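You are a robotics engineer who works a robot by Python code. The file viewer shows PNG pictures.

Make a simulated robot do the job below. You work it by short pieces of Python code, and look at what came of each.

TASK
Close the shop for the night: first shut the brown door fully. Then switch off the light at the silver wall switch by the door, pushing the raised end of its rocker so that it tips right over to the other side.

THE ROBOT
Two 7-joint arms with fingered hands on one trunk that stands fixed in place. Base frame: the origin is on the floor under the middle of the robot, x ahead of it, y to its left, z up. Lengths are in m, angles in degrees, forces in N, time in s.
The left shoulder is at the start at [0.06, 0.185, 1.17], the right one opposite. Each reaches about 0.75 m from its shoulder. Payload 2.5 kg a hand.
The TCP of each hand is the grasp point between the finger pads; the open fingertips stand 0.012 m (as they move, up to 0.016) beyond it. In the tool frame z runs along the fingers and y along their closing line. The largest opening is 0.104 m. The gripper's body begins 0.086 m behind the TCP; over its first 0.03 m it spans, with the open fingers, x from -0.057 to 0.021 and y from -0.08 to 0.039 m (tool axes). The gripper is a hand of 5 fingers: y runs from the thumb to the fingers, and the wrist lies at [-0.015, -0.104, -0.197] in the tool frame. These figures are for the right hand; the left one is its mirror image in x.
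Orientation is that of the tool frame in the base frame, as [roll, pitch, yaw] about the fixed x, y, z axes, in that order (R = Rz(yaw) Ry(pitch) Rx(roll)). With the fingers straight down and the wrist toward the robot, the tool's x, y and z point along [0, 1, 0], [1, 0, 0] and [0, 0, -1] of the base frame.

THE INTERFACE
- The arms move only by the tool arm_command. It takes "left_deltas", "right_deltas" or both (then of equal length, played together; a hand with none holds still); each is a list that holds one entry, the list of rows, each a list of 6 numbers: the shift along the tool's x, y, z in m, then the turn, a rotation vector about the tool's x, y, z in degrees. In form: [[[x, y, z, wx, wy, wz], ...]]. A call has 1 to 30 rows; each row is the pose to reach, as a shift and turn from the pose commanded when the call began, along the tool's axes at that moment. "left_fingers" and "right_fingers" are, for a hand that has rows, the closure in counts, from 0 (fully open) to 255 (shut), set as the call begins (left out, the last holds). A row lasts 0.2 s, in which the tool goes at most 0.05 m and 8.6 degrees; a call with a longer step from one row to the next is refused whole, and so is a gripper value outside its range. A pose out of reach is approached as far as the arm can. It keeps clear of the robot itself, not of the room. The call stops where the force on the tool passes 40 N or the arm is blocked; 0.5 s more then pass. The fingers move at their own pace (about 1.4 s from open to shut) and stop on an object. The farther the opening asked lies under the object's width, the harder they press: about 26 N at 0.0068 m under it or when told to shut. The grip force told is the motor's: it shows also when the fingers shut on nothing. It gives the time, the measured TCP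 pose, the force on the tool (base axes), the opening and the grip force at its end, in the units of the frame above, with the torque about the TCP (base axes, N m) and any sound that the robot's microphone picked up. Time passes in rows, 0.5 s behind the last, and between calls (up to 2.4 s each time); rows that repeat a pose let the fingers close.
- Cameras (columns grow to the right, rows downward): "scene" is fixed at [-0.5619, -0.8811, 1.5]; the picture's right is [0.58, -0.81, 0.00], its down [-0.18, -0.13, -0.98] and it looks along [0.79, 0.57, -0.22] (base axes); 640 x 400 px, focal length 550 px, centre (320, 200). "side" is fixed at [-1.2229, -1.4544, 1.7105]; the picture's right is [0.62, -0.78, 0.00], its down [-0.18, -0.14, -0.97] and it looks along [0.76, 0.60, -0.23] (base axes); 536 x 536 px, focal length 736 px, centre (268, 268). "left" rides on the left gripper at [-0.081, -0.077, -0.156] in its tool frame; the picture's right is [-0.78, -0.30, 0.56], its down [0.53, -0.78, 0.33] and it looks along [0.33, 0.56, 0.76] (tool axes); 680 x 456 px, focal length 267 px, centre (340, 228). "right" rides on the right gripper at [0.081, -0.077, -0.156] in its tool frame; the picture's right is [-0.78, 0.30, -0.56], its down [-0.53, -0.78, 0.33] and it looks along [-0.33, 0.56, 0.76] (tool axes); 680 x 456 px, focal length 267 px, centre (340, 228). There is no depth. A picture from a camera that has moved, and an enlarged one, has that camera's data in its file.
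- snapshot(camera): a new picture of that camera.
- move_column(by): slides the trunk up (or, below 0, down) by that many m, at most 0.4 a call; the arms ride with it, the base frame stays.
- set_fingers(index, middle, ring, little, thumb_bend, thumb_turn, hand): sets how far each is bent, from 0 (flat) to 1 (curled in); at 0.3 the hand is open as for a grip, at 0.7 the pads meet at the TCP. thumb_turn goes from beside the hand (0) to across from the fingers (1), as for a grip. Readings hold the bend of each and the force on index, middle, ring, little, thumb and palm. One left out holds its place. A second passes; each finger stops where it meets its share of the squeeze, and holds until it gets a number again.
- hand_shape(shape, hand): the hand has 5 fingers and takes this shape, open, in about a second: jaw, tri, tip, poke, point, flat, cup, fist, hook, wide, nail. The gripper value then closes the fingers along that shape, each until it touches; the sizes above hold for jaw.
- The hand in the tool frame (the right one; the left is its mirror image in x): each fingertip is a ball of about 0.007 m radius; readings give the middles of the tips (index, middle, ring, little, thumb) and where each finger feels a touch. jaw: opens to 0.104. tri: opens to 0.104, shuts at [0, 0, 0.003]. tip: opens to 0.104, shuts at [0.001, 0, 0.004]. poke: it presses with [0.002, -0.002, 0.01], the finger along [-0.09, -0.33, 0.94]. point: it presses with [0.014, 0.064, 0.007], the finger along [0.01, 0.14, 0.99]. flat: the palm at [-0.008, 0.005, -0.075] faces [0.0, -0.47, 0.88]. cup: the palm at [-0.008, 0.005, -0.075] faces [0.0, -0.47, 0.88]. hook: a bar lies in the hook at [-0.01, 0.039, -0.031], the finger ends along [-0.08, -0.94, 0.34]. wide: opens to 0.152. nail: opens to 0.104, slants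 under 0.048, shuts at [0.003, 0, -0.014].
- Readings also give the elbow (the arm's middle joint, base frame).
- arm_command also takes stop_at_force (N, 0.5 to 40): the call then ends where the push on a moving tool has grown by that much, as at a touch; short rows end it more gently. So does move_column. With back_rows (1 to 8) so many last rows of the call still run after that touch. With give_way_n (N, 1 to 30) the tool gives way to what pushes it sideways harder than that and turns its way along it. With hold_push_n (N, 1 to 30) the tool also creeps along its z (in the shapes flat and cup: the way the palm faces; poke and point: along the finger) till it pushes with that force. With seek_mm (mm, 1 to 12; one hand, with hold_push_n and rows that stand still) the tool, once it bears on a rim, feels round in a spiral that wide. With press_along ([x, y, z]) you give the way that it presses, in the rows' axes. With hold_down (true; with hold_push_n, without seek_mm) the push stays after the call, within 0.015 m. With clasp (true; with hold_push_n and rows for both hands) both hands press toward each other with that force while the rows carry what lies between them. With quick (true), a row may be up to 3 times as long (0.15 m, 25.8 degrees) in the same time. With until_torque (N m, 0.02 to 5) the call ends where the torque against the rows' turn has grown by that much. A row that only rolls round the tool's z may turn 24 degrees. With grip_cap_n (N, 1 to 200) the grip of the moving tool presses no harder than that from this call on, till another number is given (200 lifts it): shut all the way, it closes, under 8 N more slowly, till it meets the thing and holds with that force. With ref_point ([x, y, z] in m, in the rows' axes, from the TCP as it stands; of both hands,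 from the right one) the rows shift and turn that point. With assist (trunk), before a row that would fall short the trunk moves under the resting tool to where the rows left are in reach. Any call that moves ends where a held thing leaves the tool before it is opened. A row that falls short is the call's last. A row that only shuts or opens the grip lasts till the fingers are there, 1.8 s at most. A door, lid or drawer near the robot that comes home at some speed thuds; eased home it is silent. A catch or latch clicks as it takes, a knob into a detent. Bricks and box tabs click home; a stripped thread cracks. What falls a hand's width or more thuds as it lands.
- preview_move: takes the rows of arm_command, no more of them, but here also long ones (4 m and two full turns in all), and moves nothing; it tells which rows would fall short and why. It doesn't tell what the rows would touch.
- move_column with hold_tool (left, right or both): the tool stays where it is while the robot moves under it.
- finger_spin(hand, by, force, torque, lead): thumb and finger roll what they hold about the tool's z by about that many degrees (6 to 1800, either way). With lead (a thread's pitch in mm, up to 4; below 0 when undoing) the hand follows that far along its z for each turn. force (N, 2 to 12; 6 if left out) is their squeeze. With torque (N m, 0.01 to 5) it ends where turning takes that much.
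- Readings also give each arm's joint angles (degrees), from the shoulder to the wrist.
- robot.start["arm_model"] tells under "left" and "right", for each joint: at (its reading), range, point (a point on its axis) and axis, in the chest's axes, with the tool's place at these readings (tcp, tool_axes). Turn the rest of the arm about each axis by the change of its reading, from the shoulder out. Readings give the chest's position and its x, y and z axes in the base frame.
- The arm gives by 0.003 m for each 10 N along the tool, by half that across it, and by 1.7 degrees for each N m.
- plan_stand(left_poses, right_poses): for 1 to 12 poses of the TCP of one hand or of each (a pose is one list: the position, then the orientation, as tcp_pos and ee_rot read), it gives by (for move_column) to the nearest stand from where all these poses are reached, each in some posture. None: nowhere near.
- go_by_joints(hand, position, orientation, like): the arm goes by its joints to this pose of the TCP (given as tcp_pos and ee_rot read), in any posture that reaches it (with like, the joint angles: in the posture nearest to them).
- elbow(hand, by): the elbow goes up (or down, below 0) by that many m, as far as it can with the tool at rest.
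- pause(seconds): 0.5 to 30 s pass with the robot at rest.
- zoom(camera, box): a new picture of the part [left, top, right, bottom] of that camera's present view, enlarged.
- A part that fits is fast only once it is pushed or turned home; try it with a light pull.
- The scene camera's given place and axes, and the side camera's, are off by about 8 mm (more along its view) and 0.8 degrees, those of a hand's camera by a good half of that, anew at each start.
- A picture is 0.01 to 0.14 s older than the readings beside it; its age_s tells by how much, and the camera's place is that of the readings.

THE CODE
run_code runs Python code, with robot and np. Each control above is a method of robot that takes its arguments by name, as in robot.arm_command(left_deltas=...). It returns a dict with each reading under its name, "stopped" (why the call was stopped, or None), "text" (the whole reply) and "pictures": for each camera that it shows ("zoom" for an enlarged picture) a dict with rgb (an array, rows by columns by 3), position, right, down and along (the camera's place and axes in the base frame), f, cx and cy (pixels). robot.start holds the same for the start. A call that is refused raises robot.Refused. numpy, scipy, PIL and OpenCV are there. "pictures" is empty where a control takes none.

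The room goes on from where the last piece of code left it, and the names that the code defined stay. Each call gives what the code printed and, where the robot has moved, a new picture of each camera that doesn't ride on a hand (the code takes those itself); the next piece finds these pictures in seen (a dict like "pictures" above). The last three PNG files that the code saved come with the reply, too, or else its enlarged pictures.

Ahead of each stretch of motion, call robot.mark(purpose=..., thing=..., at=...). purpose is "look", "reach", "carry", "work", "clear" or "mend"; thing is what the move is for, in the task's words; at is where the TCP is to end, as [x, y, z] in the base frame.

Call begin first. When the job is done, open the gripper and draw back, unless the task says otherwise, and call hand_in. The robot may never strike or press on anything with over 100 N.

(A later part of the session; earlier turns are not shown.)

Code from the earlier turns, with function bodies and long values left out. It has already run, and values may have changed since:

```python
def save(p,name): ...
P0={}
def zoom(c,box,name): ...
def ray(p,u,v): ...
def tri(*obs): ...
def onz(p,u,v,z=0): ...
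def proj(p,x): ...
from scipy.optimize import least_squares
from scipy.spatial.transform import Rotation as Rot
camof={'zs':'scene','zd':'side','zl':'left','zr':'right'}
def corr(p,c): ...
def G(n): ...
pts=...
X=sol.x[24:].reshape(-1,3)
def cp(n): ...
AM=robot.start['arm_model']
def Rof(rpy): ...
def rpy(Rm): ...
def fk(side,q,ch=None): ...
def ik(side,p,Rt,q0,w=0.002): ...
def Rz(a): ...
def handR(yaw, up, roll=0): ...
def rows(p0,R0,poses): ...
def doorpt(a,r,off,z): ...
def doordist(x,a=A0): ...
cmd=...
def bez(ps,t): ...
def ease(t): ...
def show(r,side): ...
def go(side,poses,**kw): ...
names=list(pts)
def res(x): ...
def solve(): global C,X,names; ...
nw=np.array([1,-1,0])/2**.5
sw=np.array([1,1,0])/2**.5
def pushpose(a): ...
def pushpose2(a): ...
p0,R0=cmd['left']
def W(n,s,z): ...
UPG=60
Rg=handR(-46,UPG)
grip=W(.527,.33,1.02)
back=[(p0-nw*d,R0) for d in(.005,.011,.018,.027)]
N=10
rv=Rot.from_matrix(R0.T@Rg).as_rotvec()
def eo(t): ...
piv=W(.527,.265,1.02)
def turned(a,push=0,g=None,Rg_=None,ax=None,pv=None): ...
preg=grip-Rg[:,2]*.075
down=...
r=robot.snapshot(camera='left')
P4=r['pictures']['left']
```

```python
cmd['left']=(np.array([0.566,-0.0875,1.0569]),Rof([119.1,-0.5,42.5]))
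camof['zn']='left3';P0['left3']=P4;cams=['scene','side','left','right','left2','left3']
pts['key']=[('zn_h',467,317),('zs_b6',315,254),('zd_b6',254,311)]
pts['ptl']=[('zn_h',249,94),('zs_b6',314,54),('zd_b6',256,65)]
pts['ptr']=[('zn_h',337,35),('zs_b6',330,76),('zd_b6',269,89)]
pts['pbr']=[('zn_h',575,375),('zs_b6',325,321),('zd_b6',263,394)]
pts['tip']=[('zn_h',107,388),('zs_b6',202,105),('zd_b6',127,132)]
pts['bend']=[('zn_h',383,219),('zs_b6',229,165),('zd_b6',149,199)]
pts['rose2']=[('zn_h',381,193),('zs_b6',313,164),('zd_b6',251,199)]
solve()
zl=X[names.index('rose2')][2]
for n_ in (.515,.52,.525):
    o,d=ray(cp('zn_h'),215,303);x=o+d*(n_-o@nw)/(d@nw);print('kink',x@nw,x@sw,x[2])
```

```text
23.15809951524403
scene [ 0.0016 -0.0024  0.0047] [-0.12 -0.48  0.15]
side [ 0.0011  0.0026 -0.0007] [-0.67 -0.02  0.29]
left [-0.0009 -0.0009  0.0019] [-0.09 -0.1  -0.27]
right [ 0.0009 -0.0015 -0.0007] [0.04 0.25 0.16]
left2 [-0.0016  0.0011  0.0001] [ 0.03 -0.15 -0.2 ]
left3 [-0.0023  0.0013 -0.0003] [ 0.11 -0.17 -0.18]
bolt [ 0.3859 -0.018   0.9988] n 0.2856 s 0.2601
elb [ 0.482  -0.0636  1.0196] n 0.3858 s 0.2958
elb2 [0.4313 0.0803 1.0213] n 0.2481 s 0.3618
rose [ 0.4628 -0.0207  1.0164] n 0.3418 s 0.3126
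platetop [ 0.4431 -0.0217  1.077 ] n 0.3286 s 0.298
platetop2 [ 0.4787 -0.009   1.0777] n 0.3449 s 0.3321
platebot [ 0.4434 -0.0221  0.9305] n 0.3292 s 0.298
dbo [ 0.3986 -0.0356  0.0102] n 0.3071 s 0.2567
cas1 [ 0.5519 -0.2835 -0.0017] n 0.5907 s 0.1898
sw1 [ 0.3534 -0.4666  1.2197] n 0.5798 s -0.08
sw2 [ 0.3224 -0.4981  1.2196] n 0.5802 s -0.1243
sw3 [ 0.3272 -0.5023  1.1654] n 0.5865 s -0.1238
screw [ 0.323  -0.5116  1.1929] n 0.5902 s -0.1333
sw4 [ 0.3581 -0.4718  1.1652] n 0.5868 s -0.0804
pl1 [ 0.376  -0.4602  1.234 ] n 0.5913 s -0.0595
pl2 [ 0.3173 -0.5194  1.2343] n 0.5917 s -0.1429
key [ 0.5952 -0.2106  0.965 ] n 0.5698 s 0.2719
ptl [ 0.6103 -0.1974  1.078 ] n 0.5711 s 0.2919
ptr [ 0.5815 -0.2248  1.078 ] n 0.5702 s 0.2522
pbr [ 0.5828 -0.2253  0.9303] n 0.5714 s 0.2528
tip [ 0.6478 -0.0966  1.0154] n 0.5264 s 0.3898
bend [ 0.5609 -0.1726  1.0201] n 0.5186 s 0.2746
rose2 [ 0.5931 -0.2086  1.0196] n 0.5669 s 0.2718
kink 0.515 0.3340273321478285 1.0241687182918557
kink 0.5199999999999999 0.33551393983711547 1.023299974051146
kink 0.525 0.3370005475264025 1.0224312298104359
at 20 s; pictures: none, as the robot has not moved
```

```python
lev=W(.519,.334,1.0195);grip=lev+Rg[:,2]*.004
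robot.mark(purpose='reach',thing='handle of the brown door',at=[float(x) for x in grip])
r=robot.hand_shape(shape='jaw',hand='left');print(r['left_bend'],r['left_fingertips'],r['left_force'],r['left_tcp_pos'])
p0,R0=cmd['left'];rv=Rot.from_matrix(R0.T@Rg).as_rotvec()
app=[(p0+(grip-p0)*t,R0@Rot.from_rotvec(rv*t).as_matrix()) for t in(.15,.38,.62,.82,.95,1)]
r=go('left',app,left_fingers=100)
r=robot.snapshot(camera='left');save(r['pictures']['left'],'l.png')
zoom('scene',[300,235,400,325],'zs_g1');
```

```text
[0.34, 0.34, 0.37, 0.43, 0.32, 0.95] [[-0.0076, 0.0536, 0.0034], [0.0108, 0.0545, 0.0035], [0.0283, 0.0503, 0.0024], [0.0435, 0.0449, -0.0139], [-0.003, -0.0568, 0.0035]] [-0.9, -0.5, -0.9] [0.5659, -0.0879, 1.0569]
stopped None
time_s: 22.9
left_tcp_pos: [0.6041, -0.1337, 1.0162]
left_ee_rot: [120.0, -0.1, 43.9]
left_force: [-0.2, -0.4, -0.2]
left_torque: [-0.02, -0.01, 0.01]
left_finger_gap: 0.0636
left_gripper_force: 0.0
left_shape: jaw
left_bend: [0.46, 0.46, 0.45, 0.45, 0.45, 0.99]
left_finger forces: [0.0, 0.1, 0.1, 0.0, 0.1, 0.1]
left_fingertips: [[-0.0059, 0.0381, 0.0045], [0.0105, 0.0384, 0.0042], [0.0285, 0.0399, 0.0008], [0.0428, 0.0414, -0.0121], [-0.0005, -0.04, 0.0029]]
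left_joint angles: [50.8, 10.6, -56.4, 73.8, -9.1, -2.1, 54.6]
left_elbow: [0.2752, 0.2165, 1.0035]
left joints allow a turn about the tool's z of: [100.0, -40.0]
trunk travel left (down, up): [-0.719, 0.131]
chest position: [0.0035, -0.0015, 1.1638]
chest axes: [[1.0, 0.0, -0.0027], [0.0, 1.0, 0.0016], [0.0027, -0.0016, 1.0]]
zs_g1 (400, 640, 3) {'position': array([-0.5619, -0.8811,  1.5   ]), 'right': array([ 0.5826, -0.8128,  0.    ]), 'down': array([-0.1751, -0.1255, -0.9765]), 'along': array([ 0.7937,  0.5689, -0.2154]), 'f': 2442.2, 'cx': 186.7, 'cy': -155.6, 'age_s': 0.042}
at 23 s; pictures: scene, side, l.png, zs_g1.png
```

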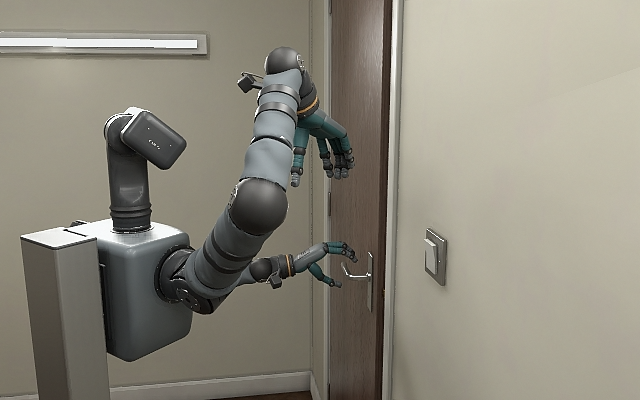

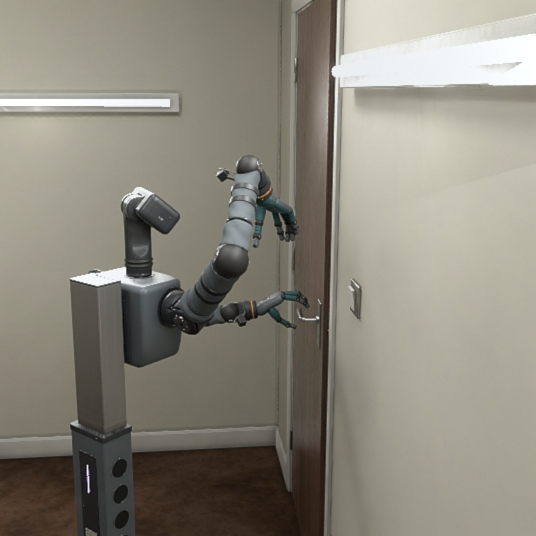

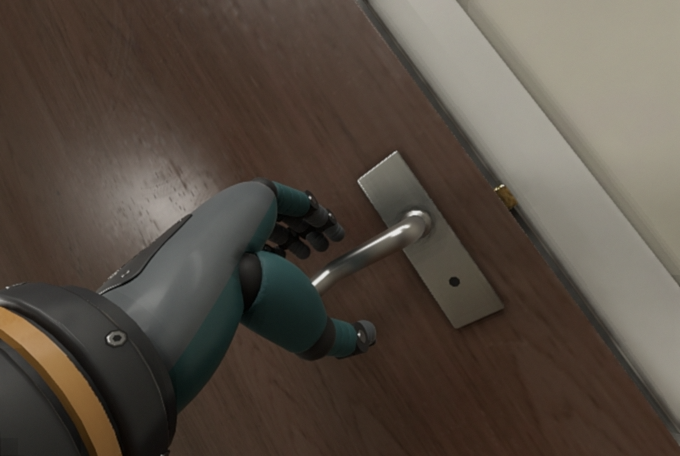

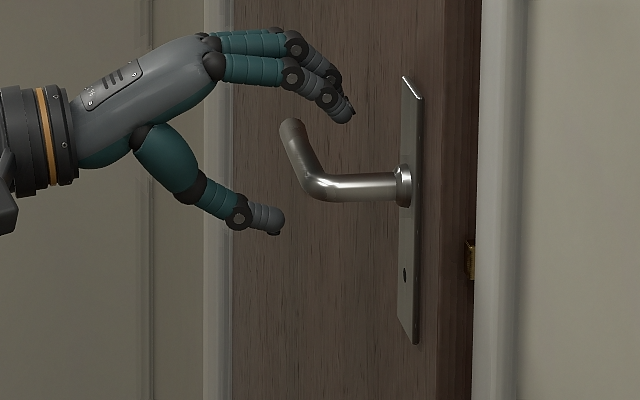

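```python
r=go('left',[cmd['left']],left_fingers=255)
if r['stopped'] is None and 0.008<r['left_finger_gap']<0.026:
    axd=np.array([np.cos(np.radians(-47)),np.sin(np.radians(-47)),0]);piv=W(.519,.272,1.0195)
    T=lambda a,push=0: turned(a,push,grip,Rg,axd,piv)
    robot.mark(purpose='work',thing='handle of the brown door',at=[float(x) for x in T(38)[0]])
    r=go('left',[T(a) for a in (3,7.5,12,16.5,21,25.5,30,34,38)],stop_at_force=24)
r=robot.snapshot(camera='left');save(r['pictures']['left'],'l.png')
zoom('scene',[300,235,400,325],'zs_g2');
```

```text
stopped None
time_s: 26.9
left_tcp_pos: [0.6049, -0.1326, 1.0148]
left_ee_rot: [120.3, -0.3, 43.8]
left_force: [-1.4, -0.8, -9.1]
left_mean force: [0.19, -0.26, -0.49]
left_torque: [0.05, -0.2, -0.01]
left_finger_gap: 0.0081
left_gripper_force: 26.0
left_shape: jaw
left_bend: [0.71, 0.69, 0.65, 0.69, 0.71, 1.0]
left_finger forces: [9.5, 2.7, 3.1, 3.2, 24.3, 0.1]
left_fingertips: [[-0.0042, 0.0087, 0.0023], [0.0113, 0.0103, 0.0024], [0.0278, 0.0138, 0.0], [0.0433, 0.0112, -0.012], [-0.0004, -0.0036, 0.0014]]
left_touch: [[-0.0047, 0.0086, -0.0048], [0.0119, 0.0079, -0.0028], [0.0272, 0.009, -0.0017], [0.0418, 0.0081, -0.0089], [-0.0009, -0.0027, -0.0063]]
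left_joint angles: [50.6, 10.9, -56.4, 74.2, -9.3, -2.4, 54.4]
left_elbow: [0.2766, 0.2213, 1.0043]
left joints allow a turn about the tool's z of: [100.0, -40.0]
trunk travel left (down, up): [-0.719, 0.131]
chest position: [0.0049, -0.002, 1.1643]
chest axes: [[1.0, -0.0001, -0.0047], [0.0001, 1.0, 0.0023], [0.0047, -0.0023, 1.0]]
stopped None
time_s: 29.8
left_tcp_pos: [0.5911, -0.1438, 0.9799]
left_ee_rot: [121.0, 37.5, 44.5]
left_force: [0.6, 1.1, 0.5]
left_torque: [0.24, -0.3, 0.02]
left_finger_gap: 0.007
left_gripper_force: 25.5
left_shape: jaw
left_bend: [0.7, 0.69, 0.65, 0.68, 0.72, 1.0]
left_finger forces: [9.0, 1.6, 4.7, 7.3, 18.7, 0.0]
left_fingertips: [[-0.0063, 0.0082, 0.0026], [0.0113, 0.0103, 0.0024], [0.0281, 0.0138, 0.0012], [0.0431, 0.0128, -0.0126], [0.0001, -0.0025, 0.0007]]
left_touch: [[-0.0057, 0.0092, -0.0051], [0.0115, 0.0088, -0.004], [0.0273, 0.0105, -0.0026], [0.0418, 0.0098, -0.0097], [-0.0012, -0.0011, -0.0082]]
left_joint angles: [41.8, 5.0, -48.7, 69.2, 4.2, -1.0, 66.4]
left_elbow: [0.2479, 0.1936, 0.9713]
left joints allow a turn about the tool's z of: [50.0, -40.0]
trunk travel left (down, up): [-0.719, 0.131]
chest position: [0.0028, -0.002, 1.1635]
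chest axes: [[1.0, -0.0001, -0.0027], [0.0001, 1.0, 0.0016], [0.0027, -0.0016, 1.0]]
zs_g2 (400, 640, 3) {'position': array([-0.5619, -0.8811,  1.5   ]), 'right': array([ 0.5826, -0.8128,  0.    ]), 'down': array([-0.1751, -0.1255, -0.9765]), 'along': array([ 0.7937,  0.5689, -0.2154]), 'f': 2442.2, 'cx': 186.7, 'cy': -155.6, 'age_s': 0.04}
at 30 s; pictures: scene, side, l.png, zs_g2.png
```

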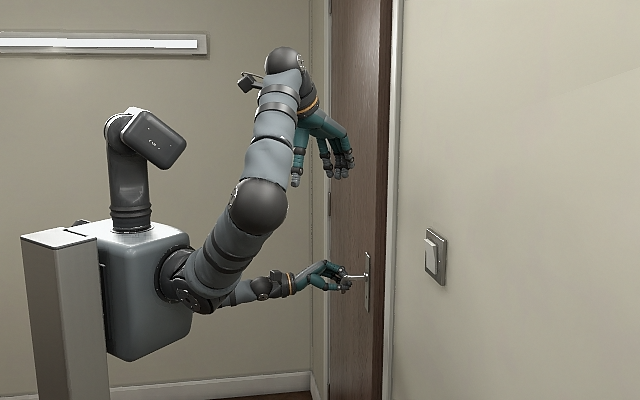

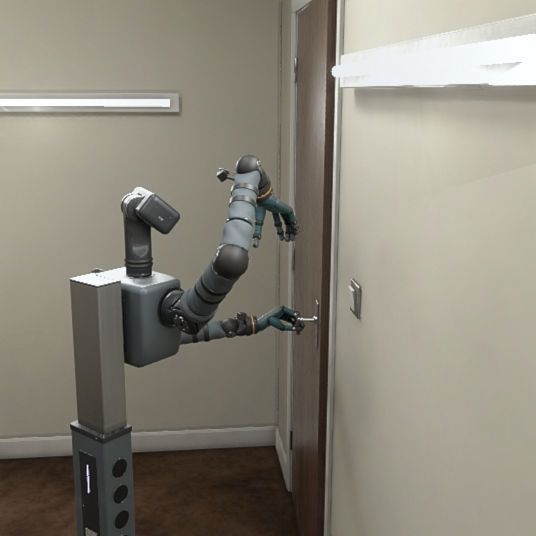

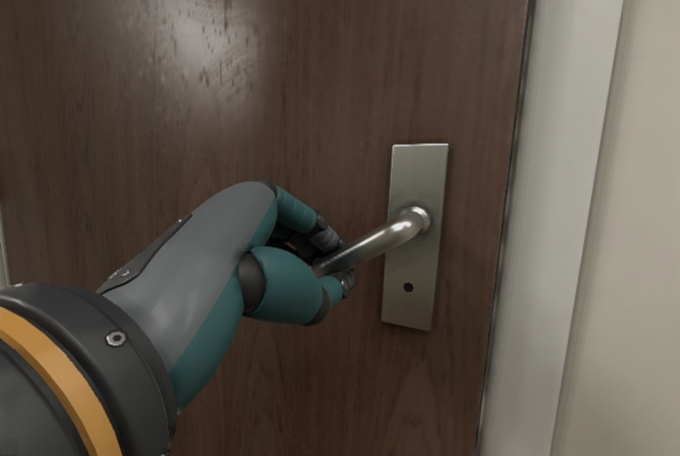

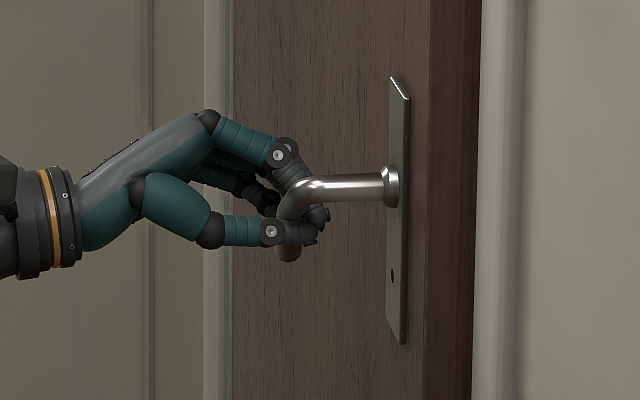

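```python
p0,R0=cmd['left'];dpush=np.array([np.cos(np.radians(-46)),np.sin(np.radians(-46)),0])
robot.mark(purpose='work',thing='brown door',at=[float(x) for x in p0+dpush*.038])
r=go('left',[(p0+dpush*d,R0) for d in np.r_[np.arange(.004,.033,.004),np.arange(.035,.0501,.003)]],stop_at_force=9)
print((np.array(r['left_tcp_pos'])-p0)@dpush)
r_=robot.snapshot(camera='left');save(r_['pictures']['left'],'l.png')
zoom('scene',[300,235,400,325],'zs_g3');
```

```text
stopped stopped in row 11 (left hand): the force on the tool changed by as much as was asked; the commanded pose now lies on the row's line, as far along as the tool got
time_s: 32.4
left_tcp_pos: [0.616, -0.1678, 0.9793]
left_ee_rot: [121.0, 37.0, 44.5]
left_force: [-2.2, 0.2, 0.0]
left_torque: [0.24, -0.29, 0.06]
left_finger_gap: 0.0052
left_gripper_force: 25.9
left_shape: jaw
left_bend: [0.71, 0.71, 0.67, 0.68, 0.73, 1.0]
left_finger forces: [0.5, 1.5, 3.0, 7.9, 20.7, 0.0]
left_fingertips: [[-0.0064, 0.0072, 0.0016], [0.0119, 0.0074, 0.001], [0.0276, 0.0113, -0.001], [0.0419, 0.013, -0.0133], [-0.0008, -0.0023, 0.0008]]
left_touch: [[-0.0071, 0.0109, -0.0119], [0.0115, 0.0071, -0.0053], [0.0277, 0.0088, -0.0043], [0.0422, 0.0098, -0.0114], [-0.0018, -0.0012, -0.0071]]
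left_joint angles: [47.2, -2.0, -48.8, 55.3, 4.1, 4.0, 65.5]
left_elbow: [0.2705, 0.1591, 0.9935]
left joints allow a turn about the tool's z of: [30.0, -30.0]
trunk travel left (down, up): [-0.719, 0.131]
chest position: [0.0023, -0.0029, 1.1655]
chest axes: [[1.0, 0.0001, -0.0019], [-0.0001, 1.0, 0.002], [0.0019, -0.002, 1.0]]
heard: click
stopped in row 11 (left hand): the force on the tool changed by as much as was asked; the commanded pose now lies on the row's line, as far along as the tool got
0.03230977933117278
zs_g3 (400, 640, 3) {'position': array([-0.5619, -0.8811,  1.5   ]), 'right': array([ 0.5826, -0.8128,  0.    ]), 'down': array([-0.1751, -0.1255, -0.9765]), 'along': array([ 0.7937,  0.5689, -0.2154]), 'f': 2442.2, 'cx': 186.7, 'cy': -155.6, 'age_s': 0.024}
at 32 s; pictures: scene, side, l.png, zs_g3.png
```

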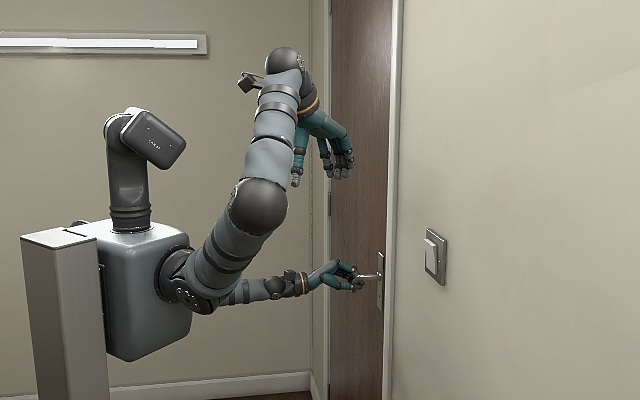

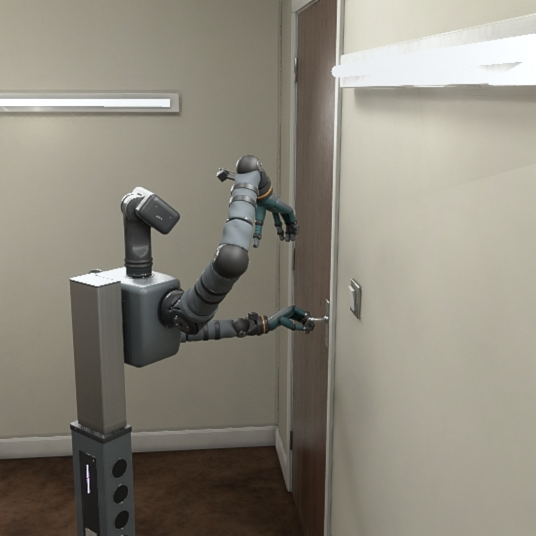

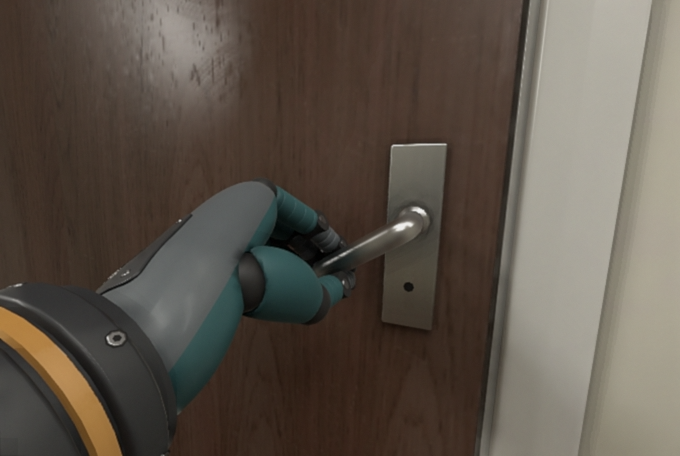

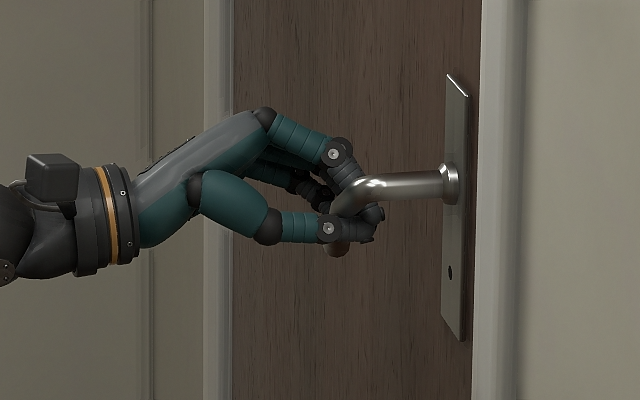

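```python
p0,R0=cmd['left']
# relative to the pose now commanded: turn back about the spindle, with 3 mm more push
pc,Rc=T(38,0);pc=pc+dpush*.034;cmd['left']=(pc,Rc)
pv2=W(piv@nw+.034,.272+.001,1.0195)
def Tb(a,push):
    Rt=Rot.from_rotvec(nw*np.radians(a)).as_matrix()
    return pv2+Rt@(pc-pv2)+nw*push,Rt@Rc
up=[Tb(a,pu) for a,pu in zip((2,7,13.5,20,26.5,32,35.5,37),(.002,.003,.003,.003,.003,.003,.003,.003))]
robot.mark(purpose='work',thing='handle of the brown door',at=[float(x) for x in up[-1][0]])
r=go('left',up)
r_=robot.snapshot(camera='left');save(r_['pictures']['left'],'l.png')
zoom('scene',[300,235,400,325],'zs_g4');zoom('left',[440,140,560,230],'zm_g4');
```

```text
stopped None
time_s: 34.5
left_tcp_pos: [0.6291, -0.1588, 1.0103]
left_ee_rot: [121.4, 1.0, 44.7]
left_force: [-4.8, 1.0, -1.0]
left_torque: [-0.04, -0.18, 0.04]
left_finger_gap: 0.0039
left_gripper_force: 25.9
left_shape: jaw
left_bend: [0.71, 0.71, 0.69, 0.66, 0.74, 1.0]
left_finger forces: [1.2, 0.0, 0.3, 2.4, 22.7, 0.0]
left_fingertips: [[-0.0064, 0.0069, 0.0027], [0.0107, 0.006, 0.0], [0.027, 0.0099, -0.0017], [0.0419, 0.0153, -0.0122], [0.0002, -0.0004, 0.0011]]
left_touch: [[-0.0067, 0.0113, -0.014], -, [0.0275, 0.0089, -0.0066], [0.042, 0.0094, -0.0115], [-0.0008, 0.0004, -0.0062]]
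left_joint angles: [54.8, 2.5, -56.1, 59.8, -7.6, 1.3, 52.7]
left_elbow: [0.2889, 0.1805, 1.0152]
left joints allow a turn about the tool's z of: [50.0, -30.0]
trunk travel left (down, up): [-0.719, 0.131]
chest position: [0.0032, -0.002, 1.1642]
chest axes: [[1.0, 0.0, -0.0027], [0.0001, 1.0, 0.0019], [0.0027, -0.0019, 1.0]]
heard: thud
zs_g4 (400, 640, 3) {'position': array([-0.5619, -0.8811,  1.5   ]), 'right': array([ 0.5826, -0.8128,  0.    ]), 'down': array([-0.1751, -0.1255, -0.9765]), 'along': array([ 0.7937,  0.5689, -0.2154]), 'f': 2442.2, 'cx': 186.7, 'cy': -155.6, 'age_s': 0.014}
zm_g4 (456, 680, 3) {'position': array([ 0.4491, -0.0933,  1.0282]), 'right': array([-0.3337, -0.7801, -0.5292]), 'down': array([ 0.2869,  0.4508, -0.8453]), 'along': array([ 0.898 , -0.4339,  0.0734]), 'f': 1351.8, 'cx': -470.7, 'cy': 445.9, 'age_s': 0.026}
at 34 s; pictures: scene, side, l.png, zs_g4.png, zm_g4.png
```

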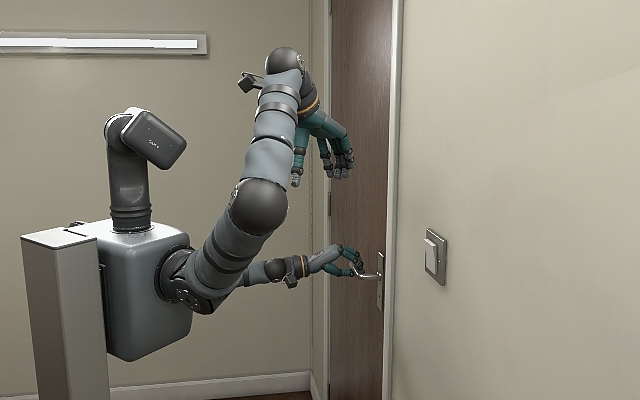

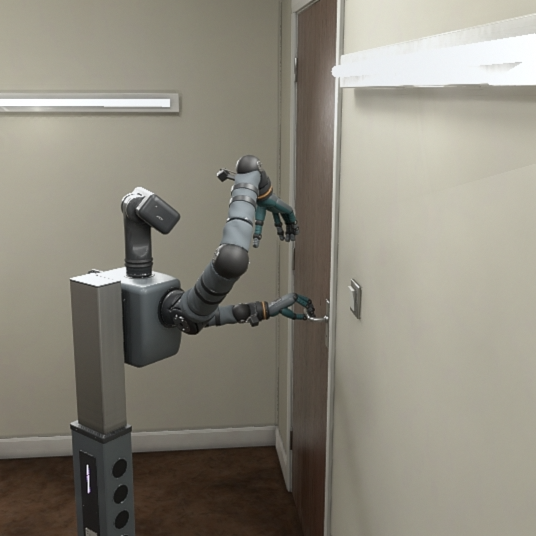

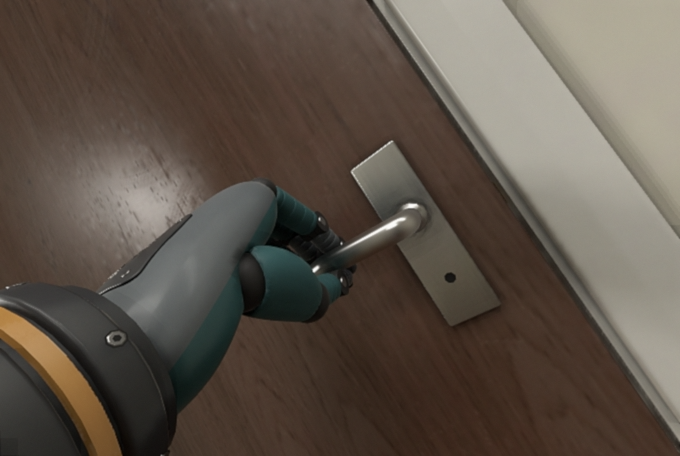

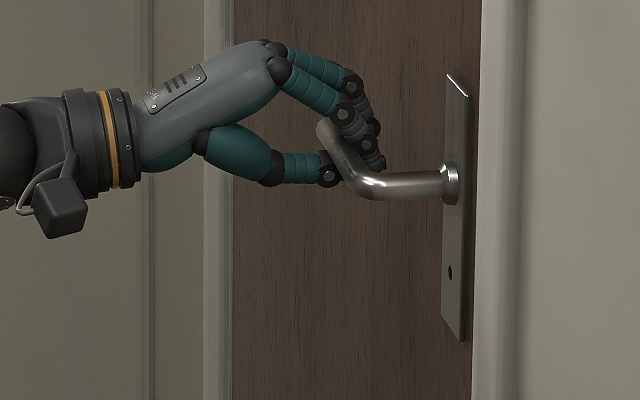

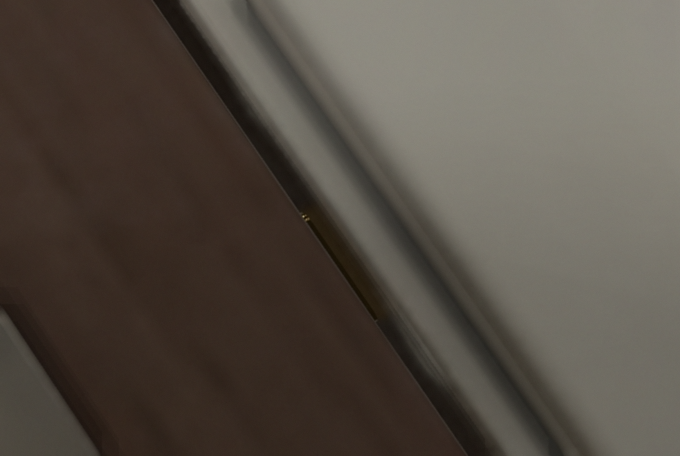

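```python
p0,R0=cmd['left']
end=p0-R0[:,2]*.10-nw*.06+sw*.03
robot.mark(purpose='clear',thing='handle of the brown door',at=[float(x) for x in end])
out=[(p0,R0)]*2+[(bez([p0,p0-R0[:,2]*.09,end],t),R0) for t in(.02,.08,.2,.38,.6,.8,.94,1)]
r=go('left',out,left_fingers=70)
r_=robot.snapshot(camera='left');save(r_['pictures']['left'],'l.png')
zoom('scene',[320,240,420,330],'zs_b7');zoom('side',[270,0,360,100],'zd_t7');
RR=r
```

```text
stopped None
time_s: 39.8
left_tcp_pos: [0.5498, -0.0331, 1.0656]
left_ee_rot: [121.3, 1.1, 44.4]
left_force: [0.2, -0.1, 0.3]
left_torque: [0.01, 0.03, 0.0]
left_finger_gap: 0.0741
left_gripper_force: 0.0
left_shape: jaw
left_bend: [0.41, 0.41, 0.41, 0.41, 0.42, 0.99]
left_finger forces: [0.1, 0.0, 0.0, 0.1, 0.1, 0.1]
left_fingertips: [[-0.0065, 0.045, 0.0043], [0.0112, 0.0442, 0.0035], [0.0276, 0.0444, 0.0011], [0.0432, 0.0457, -0.0138], [0.0002, -0.0463, 0.0027]]
left_joint angles: [52.3, 37.1, -58.6, 103.8, 3.9, -11.7, 58.1]
left_elbow: [0.2432, 0.3348, 1.034]
left joints allow a turn about the tool's z of: [290.0, -100.0]
trunk travel left (down, up): [-0.719, 0.131]
chest position: [0.0036, -0.0006, 1.1636]
chest axes: [[1.0, 0.0, -0.0024], [0.0, 1.0, 0.0009], [0.0024, -0.0009, 1.0]]
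zs_b7 (400, 640, 3) {'position': array([-0.5619, -0.8811,  1.5   ]), 'right': array([ 0.5826, -0.8128,  0.    ]), 'down': array([-0.1751, -0.1255, -0.9765]), 'along': array([ 0.7937,  0.5689, -0.2154]), 'f': 2442.2, 'cx': 97.8, 'cy': -177.8, 'age_s': 0.046}
zd_t7 (536, 536, 3) {'position': array([-1.2229, -1.4544,  1.7105]), 'right': array([ 0.6199, -0.7847,  0.    ]), 'down': array([-0.1778, -0.1404, -0.974 ]), 'along': array([ 0.7643,  0.6038, -0.2265]), 'f': 3946.7, 'cx': 16.1, 'cy': 1436.5, 'age_s': 0.029}
at 40 s; pictures: scene, side, l.png, zs_b7.png, zd_t7.png
```

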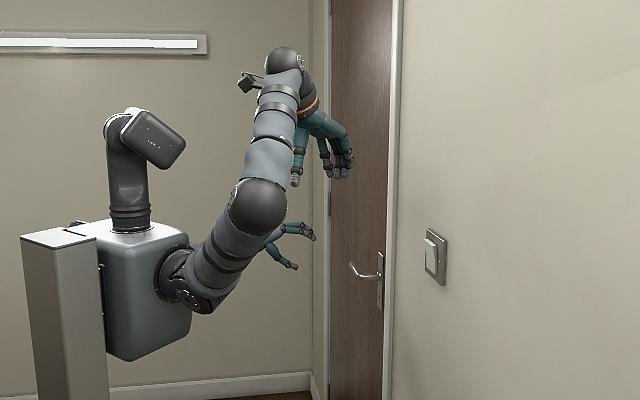

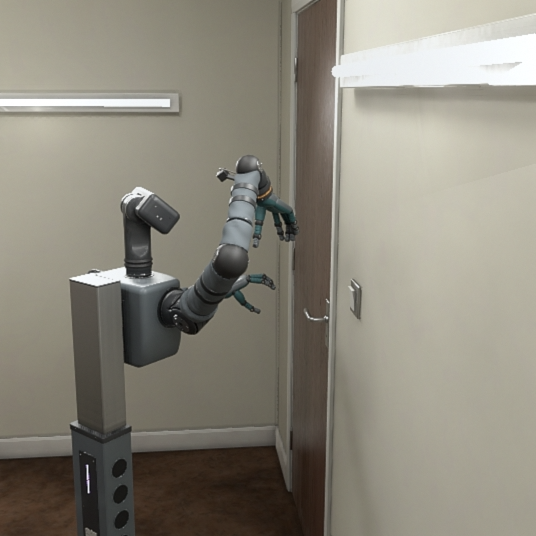

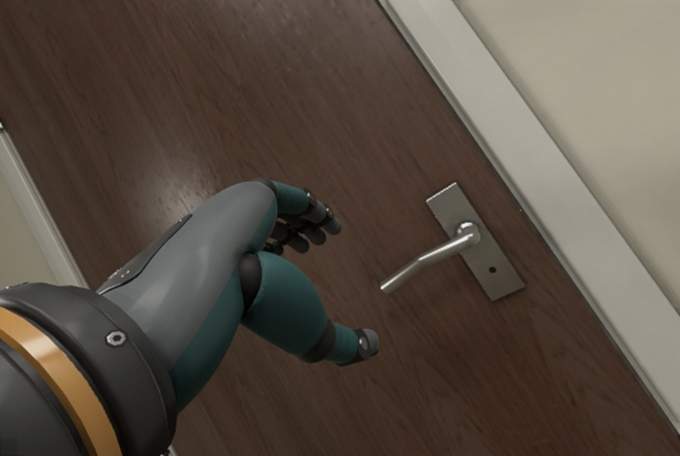

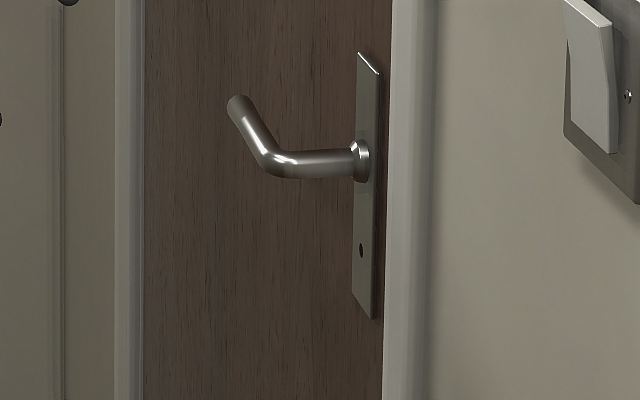

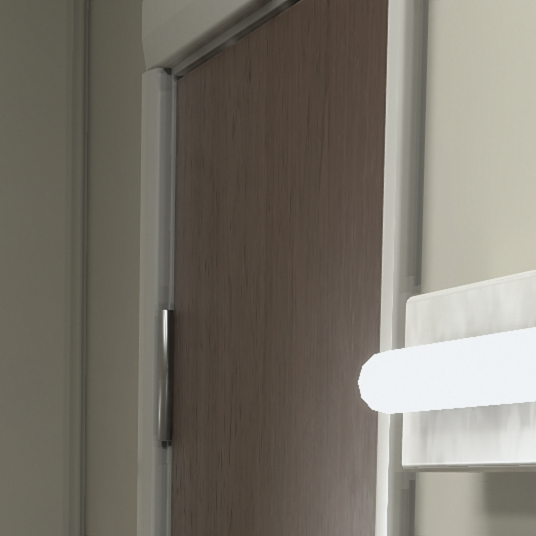

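```python
CH=np.array(RR['chest position']);CA=np.array(RR['chest axes']).T
qR=np.array(RR['right_joint angles']);pR0=np.array(RR['right_tcp_pos']);RR0=Rof(RR['right_ee_rot']);cmd['right']=(pR0,RR0)
print(qR,pR0,RR['right_ee_rot'],fk('right',qR)[0])
tipT=np.array([.002,-.002,.01]);fT=np.array([-.09,-.33,.94]);fT/=np.linalg.norm(fT)
tgt=W(.5815,-.102,1.211)
rg=np.array(AM['right']['range'])
def planR(Rp,ctrl,N=16,backoff=.05):
    pre=tgt-nw*backoff-Rp@tipT
    rv=Rot.from_matrix(RR0.T@Rp).as_rotvec()
    return [(bez([pR0,*ctrl(pre),pre],ease(t)),RR0@Rot.from_rotvec(rv*ease(t)).as_matrix()) for t in np.arange(1,N+1)/N],np.degrees(np.linalg.norm(rv))
ctrl=lambda pre:[pR0+[.03,-.02,-.05],pre-nw*.04]
for roll in (0,-30,-50,-70,-90):
  for up in (90,100):
    Rp=handR(-45,up,roll)
    path,ang=planR(Rp,ctrl)
    q=qR.copy();E=0;tr=0;mm=99;mx=0
    for p,Rm in path+[(tgt+nw*.008-Rp@tipT,Rp)]:
        q2,e=ik('right',p,Rm,q);tr+=np.abs(q2-q).sum();mx=max(mx,np.abs(q2-q).max());q=q2;E=max(E,e);mm=min(mm,np.minimum(q-rg[:,0],rg[:,1]-q).min())
    P=fk('right',q)[2]
    print(roll,up,'ang',round(ang),'fang',round(np.degrees(np.arccos((Rp@fT)@nw))),'err',round(E,2),'travel',round(tr),'maxstep',round(mx),'margin',round(mm),q.round(0),'elbow',P[3].round(2),'wrist',P[5].round(2))
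```

```text
[  27.1  132.2   29.3   91.4  -47.2  100.9 -159.3] [ 0.2496 -0.2908  1.3351] [-179.9, -0.1, 90.0] [ 0.24837272 -0.28809898  1.3343999 ]
0 90 ang 99 fang 20 err 7.73 travel 691 maxstep 25 margin 0 [ 169.  147. -117.  138. -164.   34. -162.] elbow [ 0.03 -0.35  0.95] wrist [ 0.16 -0.39  1.17]
0 100 ang 107 fang 11 err 6.75 travel 823 maxstep 41 margin 0 [ -10.   15.   57.  132. -164.    1. -172.] elbow [ 0.03 -0.27  0.91] wrist [ 0.17 -0.4   1.08]
-30 90 ang 91 fang 20 err 4.61 travel 656 maxstep 26 margin 0 [ 145.  146. -111.  137. -164.   16. -172.] elbow [-0.06 -0.35  0.99] wrist [ 0.14 -0.4   1.14]
-30 100 ang 99 fang 11 err 4.91 travel 728 maxstep 33 margin 0 [ 143.  147. -112.  129. -164.   -4. -172.] elbow [-0.06 -0.35  0.99] wrist [ 0.14 -0.43  1.12]
-50 90 ang 90 fang 20 err 6.05 travel 807 maxstep 104 margin 0 [ -60.   41.   83.  136. -164.   11. -172.] elbow [-0.1  -0.38  1.07] wrist [ 0.13 -0.41  1.17]
-50 100 ang 97 fang 11 err 3.27 travel 664 maxstep 34 margin 0 [ 119.  140.  -98.  128. -164.   -9. -172.] elbow [-0.11 -0.37  1.07] wrist [ 0.12 -0.45  1.16]
-70 90 ang 93 fang 20 err 3.55 travel 610 maxstep 40 margin 0 [  93.  138.  -79.  134. -164.    6. -172.] elbow [-0.13 -0.38  1.16] wrist [ 0.12 -0.41  1.21]
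-70 100 ang 98 fang 11 err 10.95 travel 789 maxstep 71 margin 0 [ -66.   45.   86.  130. -164.   -1. -172.] elbow [-0.1  -0.39  1.09] wrist [ 0.14 -0.43  1.18]
-90 90 ang 99 fang 20 err 5.51 travel 872 maxstep 106 margin 0 [  68.  143.  -63.  132. -164.    1. -172.] elbow [-0.12 -0.36  1.25] wrist [ 0.13 -0.41  1.25]
-90 100 ang 102 fang 11 err 9.64 travel 1058 maxstep 177 margin 0 [  67.  143.  -64.  123. -164.  -17. -172.] elbow [-0.12 -0.36  1.25] wrist [ 0.12 -0.45  1.26]
at 40 s; pictures: none, as the robot has not moved
```

```python
rng=np.random.default_rng(0)
boxR=np.array([[x,y,z] for x in(-.058,.023) for y in(-.055,.041) for z in(-.129,.01)]+[[.081,-.077,-.156]])
out_=[]
import time;t0=time.time()
for roll in (0,-30,-60,-90):
  for up in (85,100):
    Rp=handR(-43,up,roll);pre=tgt-nw*.04-Rp@tipT
    sols=[]
    for k in range(14):
        q0=qR if k==0 else rng.uniform(rg[:,0],rg[:,1])
        q,e=ik('right',pre,Rp,q0)
        if e>.05: continue
        # slide in the null space toward the present posture, keeping off the limits
        def f(x):
            a,b,_=fk('right',x);m=np.minimum(x-rg[:,0],rg[:,1]-x)
            return np.r_[(a-pre)*1000,Rot.from_matrix(b.T@Rp).as_rotvec()*300,.01*(x-qR),.15*np.maximum(0,15-m)]
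        q=least_squares(f,q,bounds=(rg[:,0],rg[:,1]),max_nfev=40).x
        if all(np.abs(q-s).max()>10 for s in sols): sols.append(q)
    for q in sols:
        nmax=0;Lp=0;pp=pR0;dev=0
        for t in np.linspace(0,1,21):
            a,b,P=fk('right',qR+(q-qR)*t);nmax=max(nmax,((a+boxR@b.T)@nw).max());Lp+=np.linalg.norm(a-pp);pp=a
        out_.append((np.linalg.norm(q-qR),roll,up,q,nmax,Lp,P[3],P[5]))
for d,roll,up,q,nmax,Lp,el,wr in sorted(out_,key=lambda x:x[0])[:24]:
    print(round(d),roll,up,q.round(0),'nmax',round(nmax,3),'len',round(Lp,2),'elbow',el.round(2),'wrist',wr.round(2))
print(time.time()-t0)
```

```text
223 -30 100 [ 36. 134. -88. 139. 103.  94. -54.] nmax 0.553 len 0.55 elbow [-0.04 -0.39  1.3 ] wrist [ 0.12 -0.39  1.1 ]
223 0 100 [-47.  35.  45. 143.  99.  50. -71.] nmax 0.555 len 0.63 elbow [-0.08 -0.35  1.01] wrist [ 0.16 -0.34  1.07]
237 0 100 [  64.  117. -101.  143.  110.  101.  -58.] nmax 0.553 len 0.59 elbow [-0.04 -0.43  1.21] wrist [ 0.16 -0.34  1.07]
239 0 100 [ -6.   0.  55. 143.  70.  -5. -58.] nmax 0.569 len 0.69 elbow [ 0.05 -0.2   0.89] wrist [ 0.16 -0.34  1.07]
249 -30 100 [-20.  15.  68. 139. 106. -18. -93.] nmax 0.587 len 0.81 elbow [-0.02 -0.27  0.92] wrist [ 0.12 -0.39  1.1 ]
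264 -90 100 [-30.  42.  94. 131. 100. -64. -99.] nmax 0.596 len 0.96 elbow [-0.03 -0.38  1.  ] wrist [ 0.08 -0.43  1.23]
265 -90 100 [162.  12.  90. 131.  97. 107. -53.] nmax 0.553 len 1.16 elbow [ 0.14 -0.26  1.41] wrist [ 0.08 -0.43  1.23]
271 -90 100 [ 17.  41.  81. 131. -94. 100.  83.] nmax 0.558 len 0.3 elbow [ 0.12 -0.37  0.98] wrist [ 0.08 -0.43  1.23]
272 -60 100 [170.  26.  97. 135. 106. 115. -48.] nmax 0.553 len 1.2 elbow [ 0.11 -0.32  1.39] wrist [ 0.09 -0.42  1.16]
274 -90 100 [ 132.  139.  -81.  131.  108.  -50. -103.] nmax 0.584 len 0.93 elbow [-0.08 -0.38  1.04] wrist [ 0.08 -0.43  1.23]
276 -60 100 [-52.  30.  84. 135. -45.  19.  60.] nmax 0.573 len 0.46 elbow [-0.11 -0.34  1.03] wrist [ 0.09 -0.42  1.16]
279 -90 100 [118. 141. -78. 131. -62.  39.  70.] nmax 0.557 len 0.3 elbow [-0.12 -0.37  1.08] wrist [ 0.08 -0.43  1.23]
298 -30 100 [  57.    3.   96.  139. -105.  100.   88.] nmax 0.556 len 0.39 elbow [ 0.29 -0.22  1.02] wrist [ 0.12 -0.39  1.1 ]
299 -30 100 [ 37.   2.  88. 139. -98.  79.  92.] nmax 0.56 len 0.37 elbow [ 0.23 -0.21  0.95] wrist [ 0.12 -0.39  1.1 ]
319 0 100 [ 10.  -9.  64. 143. -97.  23. 104.] nmax 0.582 len 0.43 elbow [ 0.12 -0.16  0.9 ] wrist [ 0.16 -0.34  1.07]
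362 -30 100 [ 63. 135. -99. 139. -83. -75. 122.] nmax 0.654 len 0.46 elbow [-0.1  -0.39  1.24] wrist [ 0.12 -0.39  1.1 ]
374 0 100 [ 115.  132. -131.  143.  -78.  -69.  113.] nmax 0.64 len 0.44 elbow [-0.09 -0.39  1.08] wrist [ 0.16 -0.34  1.07]
405 -90 100 [ 162.   12.   90.  131.  -83. -107.  127.] nmax 0.567 len 1.9 elbow [ 0.14 -0.26  1.41] wrist [ 0.08 -0.43  1.23]
23.30882978439331
at 40 s; pictures: none, as the robot has not moved
```

```python
CH0=CH.copy()
shapes={'poke':(np.array([.002,-.002,.01]),np.array([-.09,-.33,.94])),'point':(np.array([.014,.064,.007]),np.array([.01,.14,.99]))}
res_=[]
for dz in (-.15,-.22,-.3):
  CH=CH0+[0,0,dz];ps=pR0+[0,0,dz]
  for sh,up,roll,yaw in [('poke',85,0,-35),('poke',85,-35,-35),('poke',90,-65,-35),('point',55,0,-35),('point',70,0,-35),('point',70,-35,-35),('point',55,-35,-25)]:
    tT,f_=shapes[sh];Rp=handR(yaw,up,roll);pre=tgt-nw*.04-Rp@tT
    rv=Rot.from_matrix(RR0.T@Rp).as_rotvec();N=12
    path=[(ps+(pre-ps)*t,RR0@Rot.from_rotvec(rv*t).as_matrix()) for t in np.arange(1,N+1)/N]
    q=qR.copy();E=0;tr=0;mm=99;mx=0
    for p,Rm in path+[(tgt+nw*.008-Rp@tT,Rp)]:
        q2,e=ik('right',p,Rm,q);tr+=np.abs(q2-q).sum();mx=max(mx,np.abs(q2-q).max());q=q2;E=max(E,e);mm=min(mm,np.minimum(q-rg[:,0],rg[:,1]-q).min())
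    P=fk('right',q)[2]
    print(dz,sh,up,roll,yaw,'fang',round(np.degrees(np.arccos((Rp@f_)@nw))),'err',round(E,2),'travel',round(tr),'step',round(mx),'margin',round(mm),q.round(0),'el',P[3].round(2),'wr',P[5].round(2))
CH=CH0
```

```text
-0.15 poke 85 0 -35 fang 25 err 0.01 travel 590 step 29 margin 0 [ 146.  116.  -94.  133. -164.   48. -130.] el [ 0.01 -0.44  0.93] wr [ 0.16 -0.38  1.13]
-0.15 poke 85 -35 -35 fang 19 err 0.01 travel 480 step 32 margin 0 [ 107.  122.  -62.  125. -133.   23. -170.] el [-0.06 -0.42  0.99] wr [ 0.13 -0.42  1.15]
-0.15 poke 90 -65 -35 fang 10 err 6.11 travel 850 step 56 margin 0 [  68.  138.  -47.  113. -164.  -13. -145.] el [-0.11 -0.38  1.1 ] wr [ 0.12 -0.45  1.18]
-0.15 point 55 0 -35 fang 29 err 0.0 travel 382 step 13 margin 7 [ 100.  118.  -43.  131. -121.   68. -136.] el [-0.05 -0.43  1.01] wr [ 0.11 -0.36  1.19]
-0.15 point 70 0 -35 fang 16 err 1.02 travel 492 step 18 margin 0 [ 116.  125.  -70.  138. -147.   51. -126.] el [-0.07 -0.42  0.96] wr [ 0.12 -0.37  1.12]
-0.15 point 70 -35 -35 fang 11 err 0.5 travel 482 step 27 margin 0 [  94.  134.  -54.  128. -123.   29. -168.] el [-0.11 -0.39  1.01] wr [ 0.1  -0.41  1.16]
-0.15 point 55 -35 -25 fang 23 err 2.31 travel 399 step 24 margin 0 [  67.  147.  -40.  122.  -98.   21. -172.] el [-0.13 -0.34  1.11] wr [ 0.1 -0.4  1.2]
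-0.22 poke 85 0 -35 fang 25 err 0.0 travel 443 step 18 margin 7 [  98.  109.  -46.  123. -157.   49. -120.] el [-0.01 -0.44  0.95] wr [ 0.16 -0.38  1.13]
-0.22 poke 85 -35 -35 fang 19 err 0.67 travel 408 step 22 margin 0 [  77.  122.  -33.  114. -123.   21. -167.] el [-0.07 -0.42  0.99] wr [ 0.13 -0.42  1.15]
-0.22 poke 90 -65 -35 fang 10 err 7.37 travel 781 step 46 margin 0 [  55.  142.  -34.  101. -164.  -19. -134.] el [-0.1  -0.36  1.08] wr [ 0.12 -0.45  1.18]
-0.22 point 55 0 -35 fang 29 err 0.0 travel 269 step 8 margin 13 [  79.  105.  -11.  117. -118.   80. -144.] el [-0.   -0.44  0.98] wr [ 0.11 -0.36  1.19]
-0.22 point 70 0 -35 fang 16 err 0.0 travel 411 step 16 margin 9 [ 102.  115.  -45.  128. -136.   58. -131.] el [-0.04 -0.43  0.94] wr [ 0.12 -0.37  1.12]
-0.22 point 70 -35 -35 fang 11 err 1.19 travel 369 step 20 margin 0 [  73.  137.  -34.  117. -109.   26. -170.] el [-0.11 -0.38  1.02] wr [ 0.1  -0.41  1.16]
-0.22 point 55 -35 -25 fang 23 err 3.42 travel 452 step 28 margin 0 [  58.  147.  -27.  113.  -91.   26. -172.] el [-0.12 -0.34  1.08] wr [ 0.11 -0.39  1.19]
-0.3 poke 85 0 -35 fang 25 err 0.0 travel 282 step 12 margin 12 [  48.  101.   14.  108. -146.   53. -136.] el [ 0.03 -0.45  0.91] wr [ 0.16 -0.38  1.13]
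-0.3 poke 85 -35 -35 fang 19 err 1.98 travel 451 step 29 margin 0 [  47.  142.  -20.   97.  -96.    3. -172.] el [-0.08 -0.35  1.02] wr [ 0.13 -0.42  1.15]
-0.3 poke 90 -65 -35 fang 10 err 9.19 travel 757 step 51 margin 0 [  40.  146.  -23.   83. -164.  -29. -123.] el [-0.07 -0.34  1.04] wr [ 0.12 -0.45  1.18]
-0.3 point 55 0 -35 fang 29 err 0.0 travel 179 step 6 margin 12 [  45.  121.   16.   98. -106.   70. -145.] el [-0.03 -0.41  0.98] wr [ 0.11 -0.36  1.19]
-0.3 point 70 0 -35 fang 16 err 0.0 travel 269 step 10 margin 13 [  67.   99.    3.  113. -131.   71. -146.] el [ 0.03 -0.45  0.9 ] wr [ 0.12 -0.37  1.12]
-0.3 point 70 -35 -35 fang 11 err 2.58 travel 400 step 23 margin 0 [  53.  147.  -23.  104.  -93.   18. -172.] el [-0.1  -0.34  1.01] wr [ 0.11 -0.4   1.15]
-0.3 point 55 -35 -25 fang 23 err 5.46 travel 435 step 31 margin 0 [  49.  143.  -11.  101.  -90.   38. -172.] el [-0.09 -0.35  1.02] wr [ 0.12 -0.37  1.17]
at 40 s; pictures: none, as the robot has not moved
```

```python
Rp=handR(-38,60,0);tT=shapes['point'][0]
robot.mark(purpose='reach',thing='silver wall switch',at=[float(x) for x in tgt-nw*.03-Rp@tT])
r=robot.hand_shape(shape='point',hand='right')
r=robot.move_column(by=-.27);show(r,'right');print(r['left_tcp_pos'],r['left_force'])
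RR=r;CH=np.array(r['chest position']);CA=np.array(r['chest axes']).T
pR0=np.array(r['right_tcp_pos']);RR0=Rof(r['right_ee_rot']);cmd['right']=(pR0,RR0)
ball=np.array(r['right_fingertips'][0])
def tcp_for(contact): return contact-nw*.007-Rp@ball
pre=tcp_for(tgt-nw*.03);rv=Rot.from_matrix(RR0.T@Rp).as_rotvec();N=12
pathR=[(bez([pR0,pR0+(pre-pR0)*.35,pre-nw*.035,pre],ease(t)),RR0@Rot.from_rotvec(rv*ease(t)).as_matrix()) for t in np.arange(1,N+1)/N]
print([round(float((p+Rm@ball)@nw),3) for p,Rm in pathR])
print(robot.preview_move(right_deltas=rows(pR0,RR0,pathR+[(tcp_for(tgt+nw*.012),Rp)]))['text'])
```

```text
stopped None
time_s: 45.2
right_tcp_pos: [0.2493, -0.2898, 1.0655]
right_ee_rot: [-179.9, -0.1, 90.0]
right_force: [-0.1, 1.1, -0.5]
right_torque: [0.03, 0.0, -0.04]
right_finger_gap: 0.0958
right_gripper_force: 0.0
right_shape: point
right_bend: [0.29, 1.0, 1.0, 1.0, 0.99, 0.87]
right_finger forces: [0.1, 0.0, 0.0, 0.0, 0.0, 0.0]
right_fingertips: [[0.0141, 0.0621, 0.0001], [-0.0095, -0.0068, -0.0565], [-0.0248, -0.0099, -0.0625], [-0.0371, -0.0105, -0.0671], [0.0182, 0.0313, -0.027]]
right_joint angles: [27.4, 131.9, 29.2, 92.1, -47.3, 100.7, -159.0]
right_elbow: [-0.0149, -0.3784, 1.0705]
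trunk travel left (down, up): [-0.449, 0.401]
chest position: [0.002, -0.0008, 0.8979]
chest axes: [[1.0, 0.0, -0.0023], [0.0, 1.0, 0.0009], [0.0023, -0.0009, 1.0]]
[0.5494, -0.0319, 0.7965] [0.6, 0.0, 0.1]
[0.424, 0.436, 0.449, 0.464, 0.479, 0.494, 0.507, 0.519, 0.528, 0.536, 0.541, 0.544]
every row is in reach
right fingertips at the last pose, as now bent (base frame): [[0.341, -0.486, 1.211], [0.26, -0.453, 1.179], [0.246, -0.461, 1.18], [0.235, -0.468, 1.182], [0.313, -0.459, 1.197]]
at 45 s; pictures: scene, side
```

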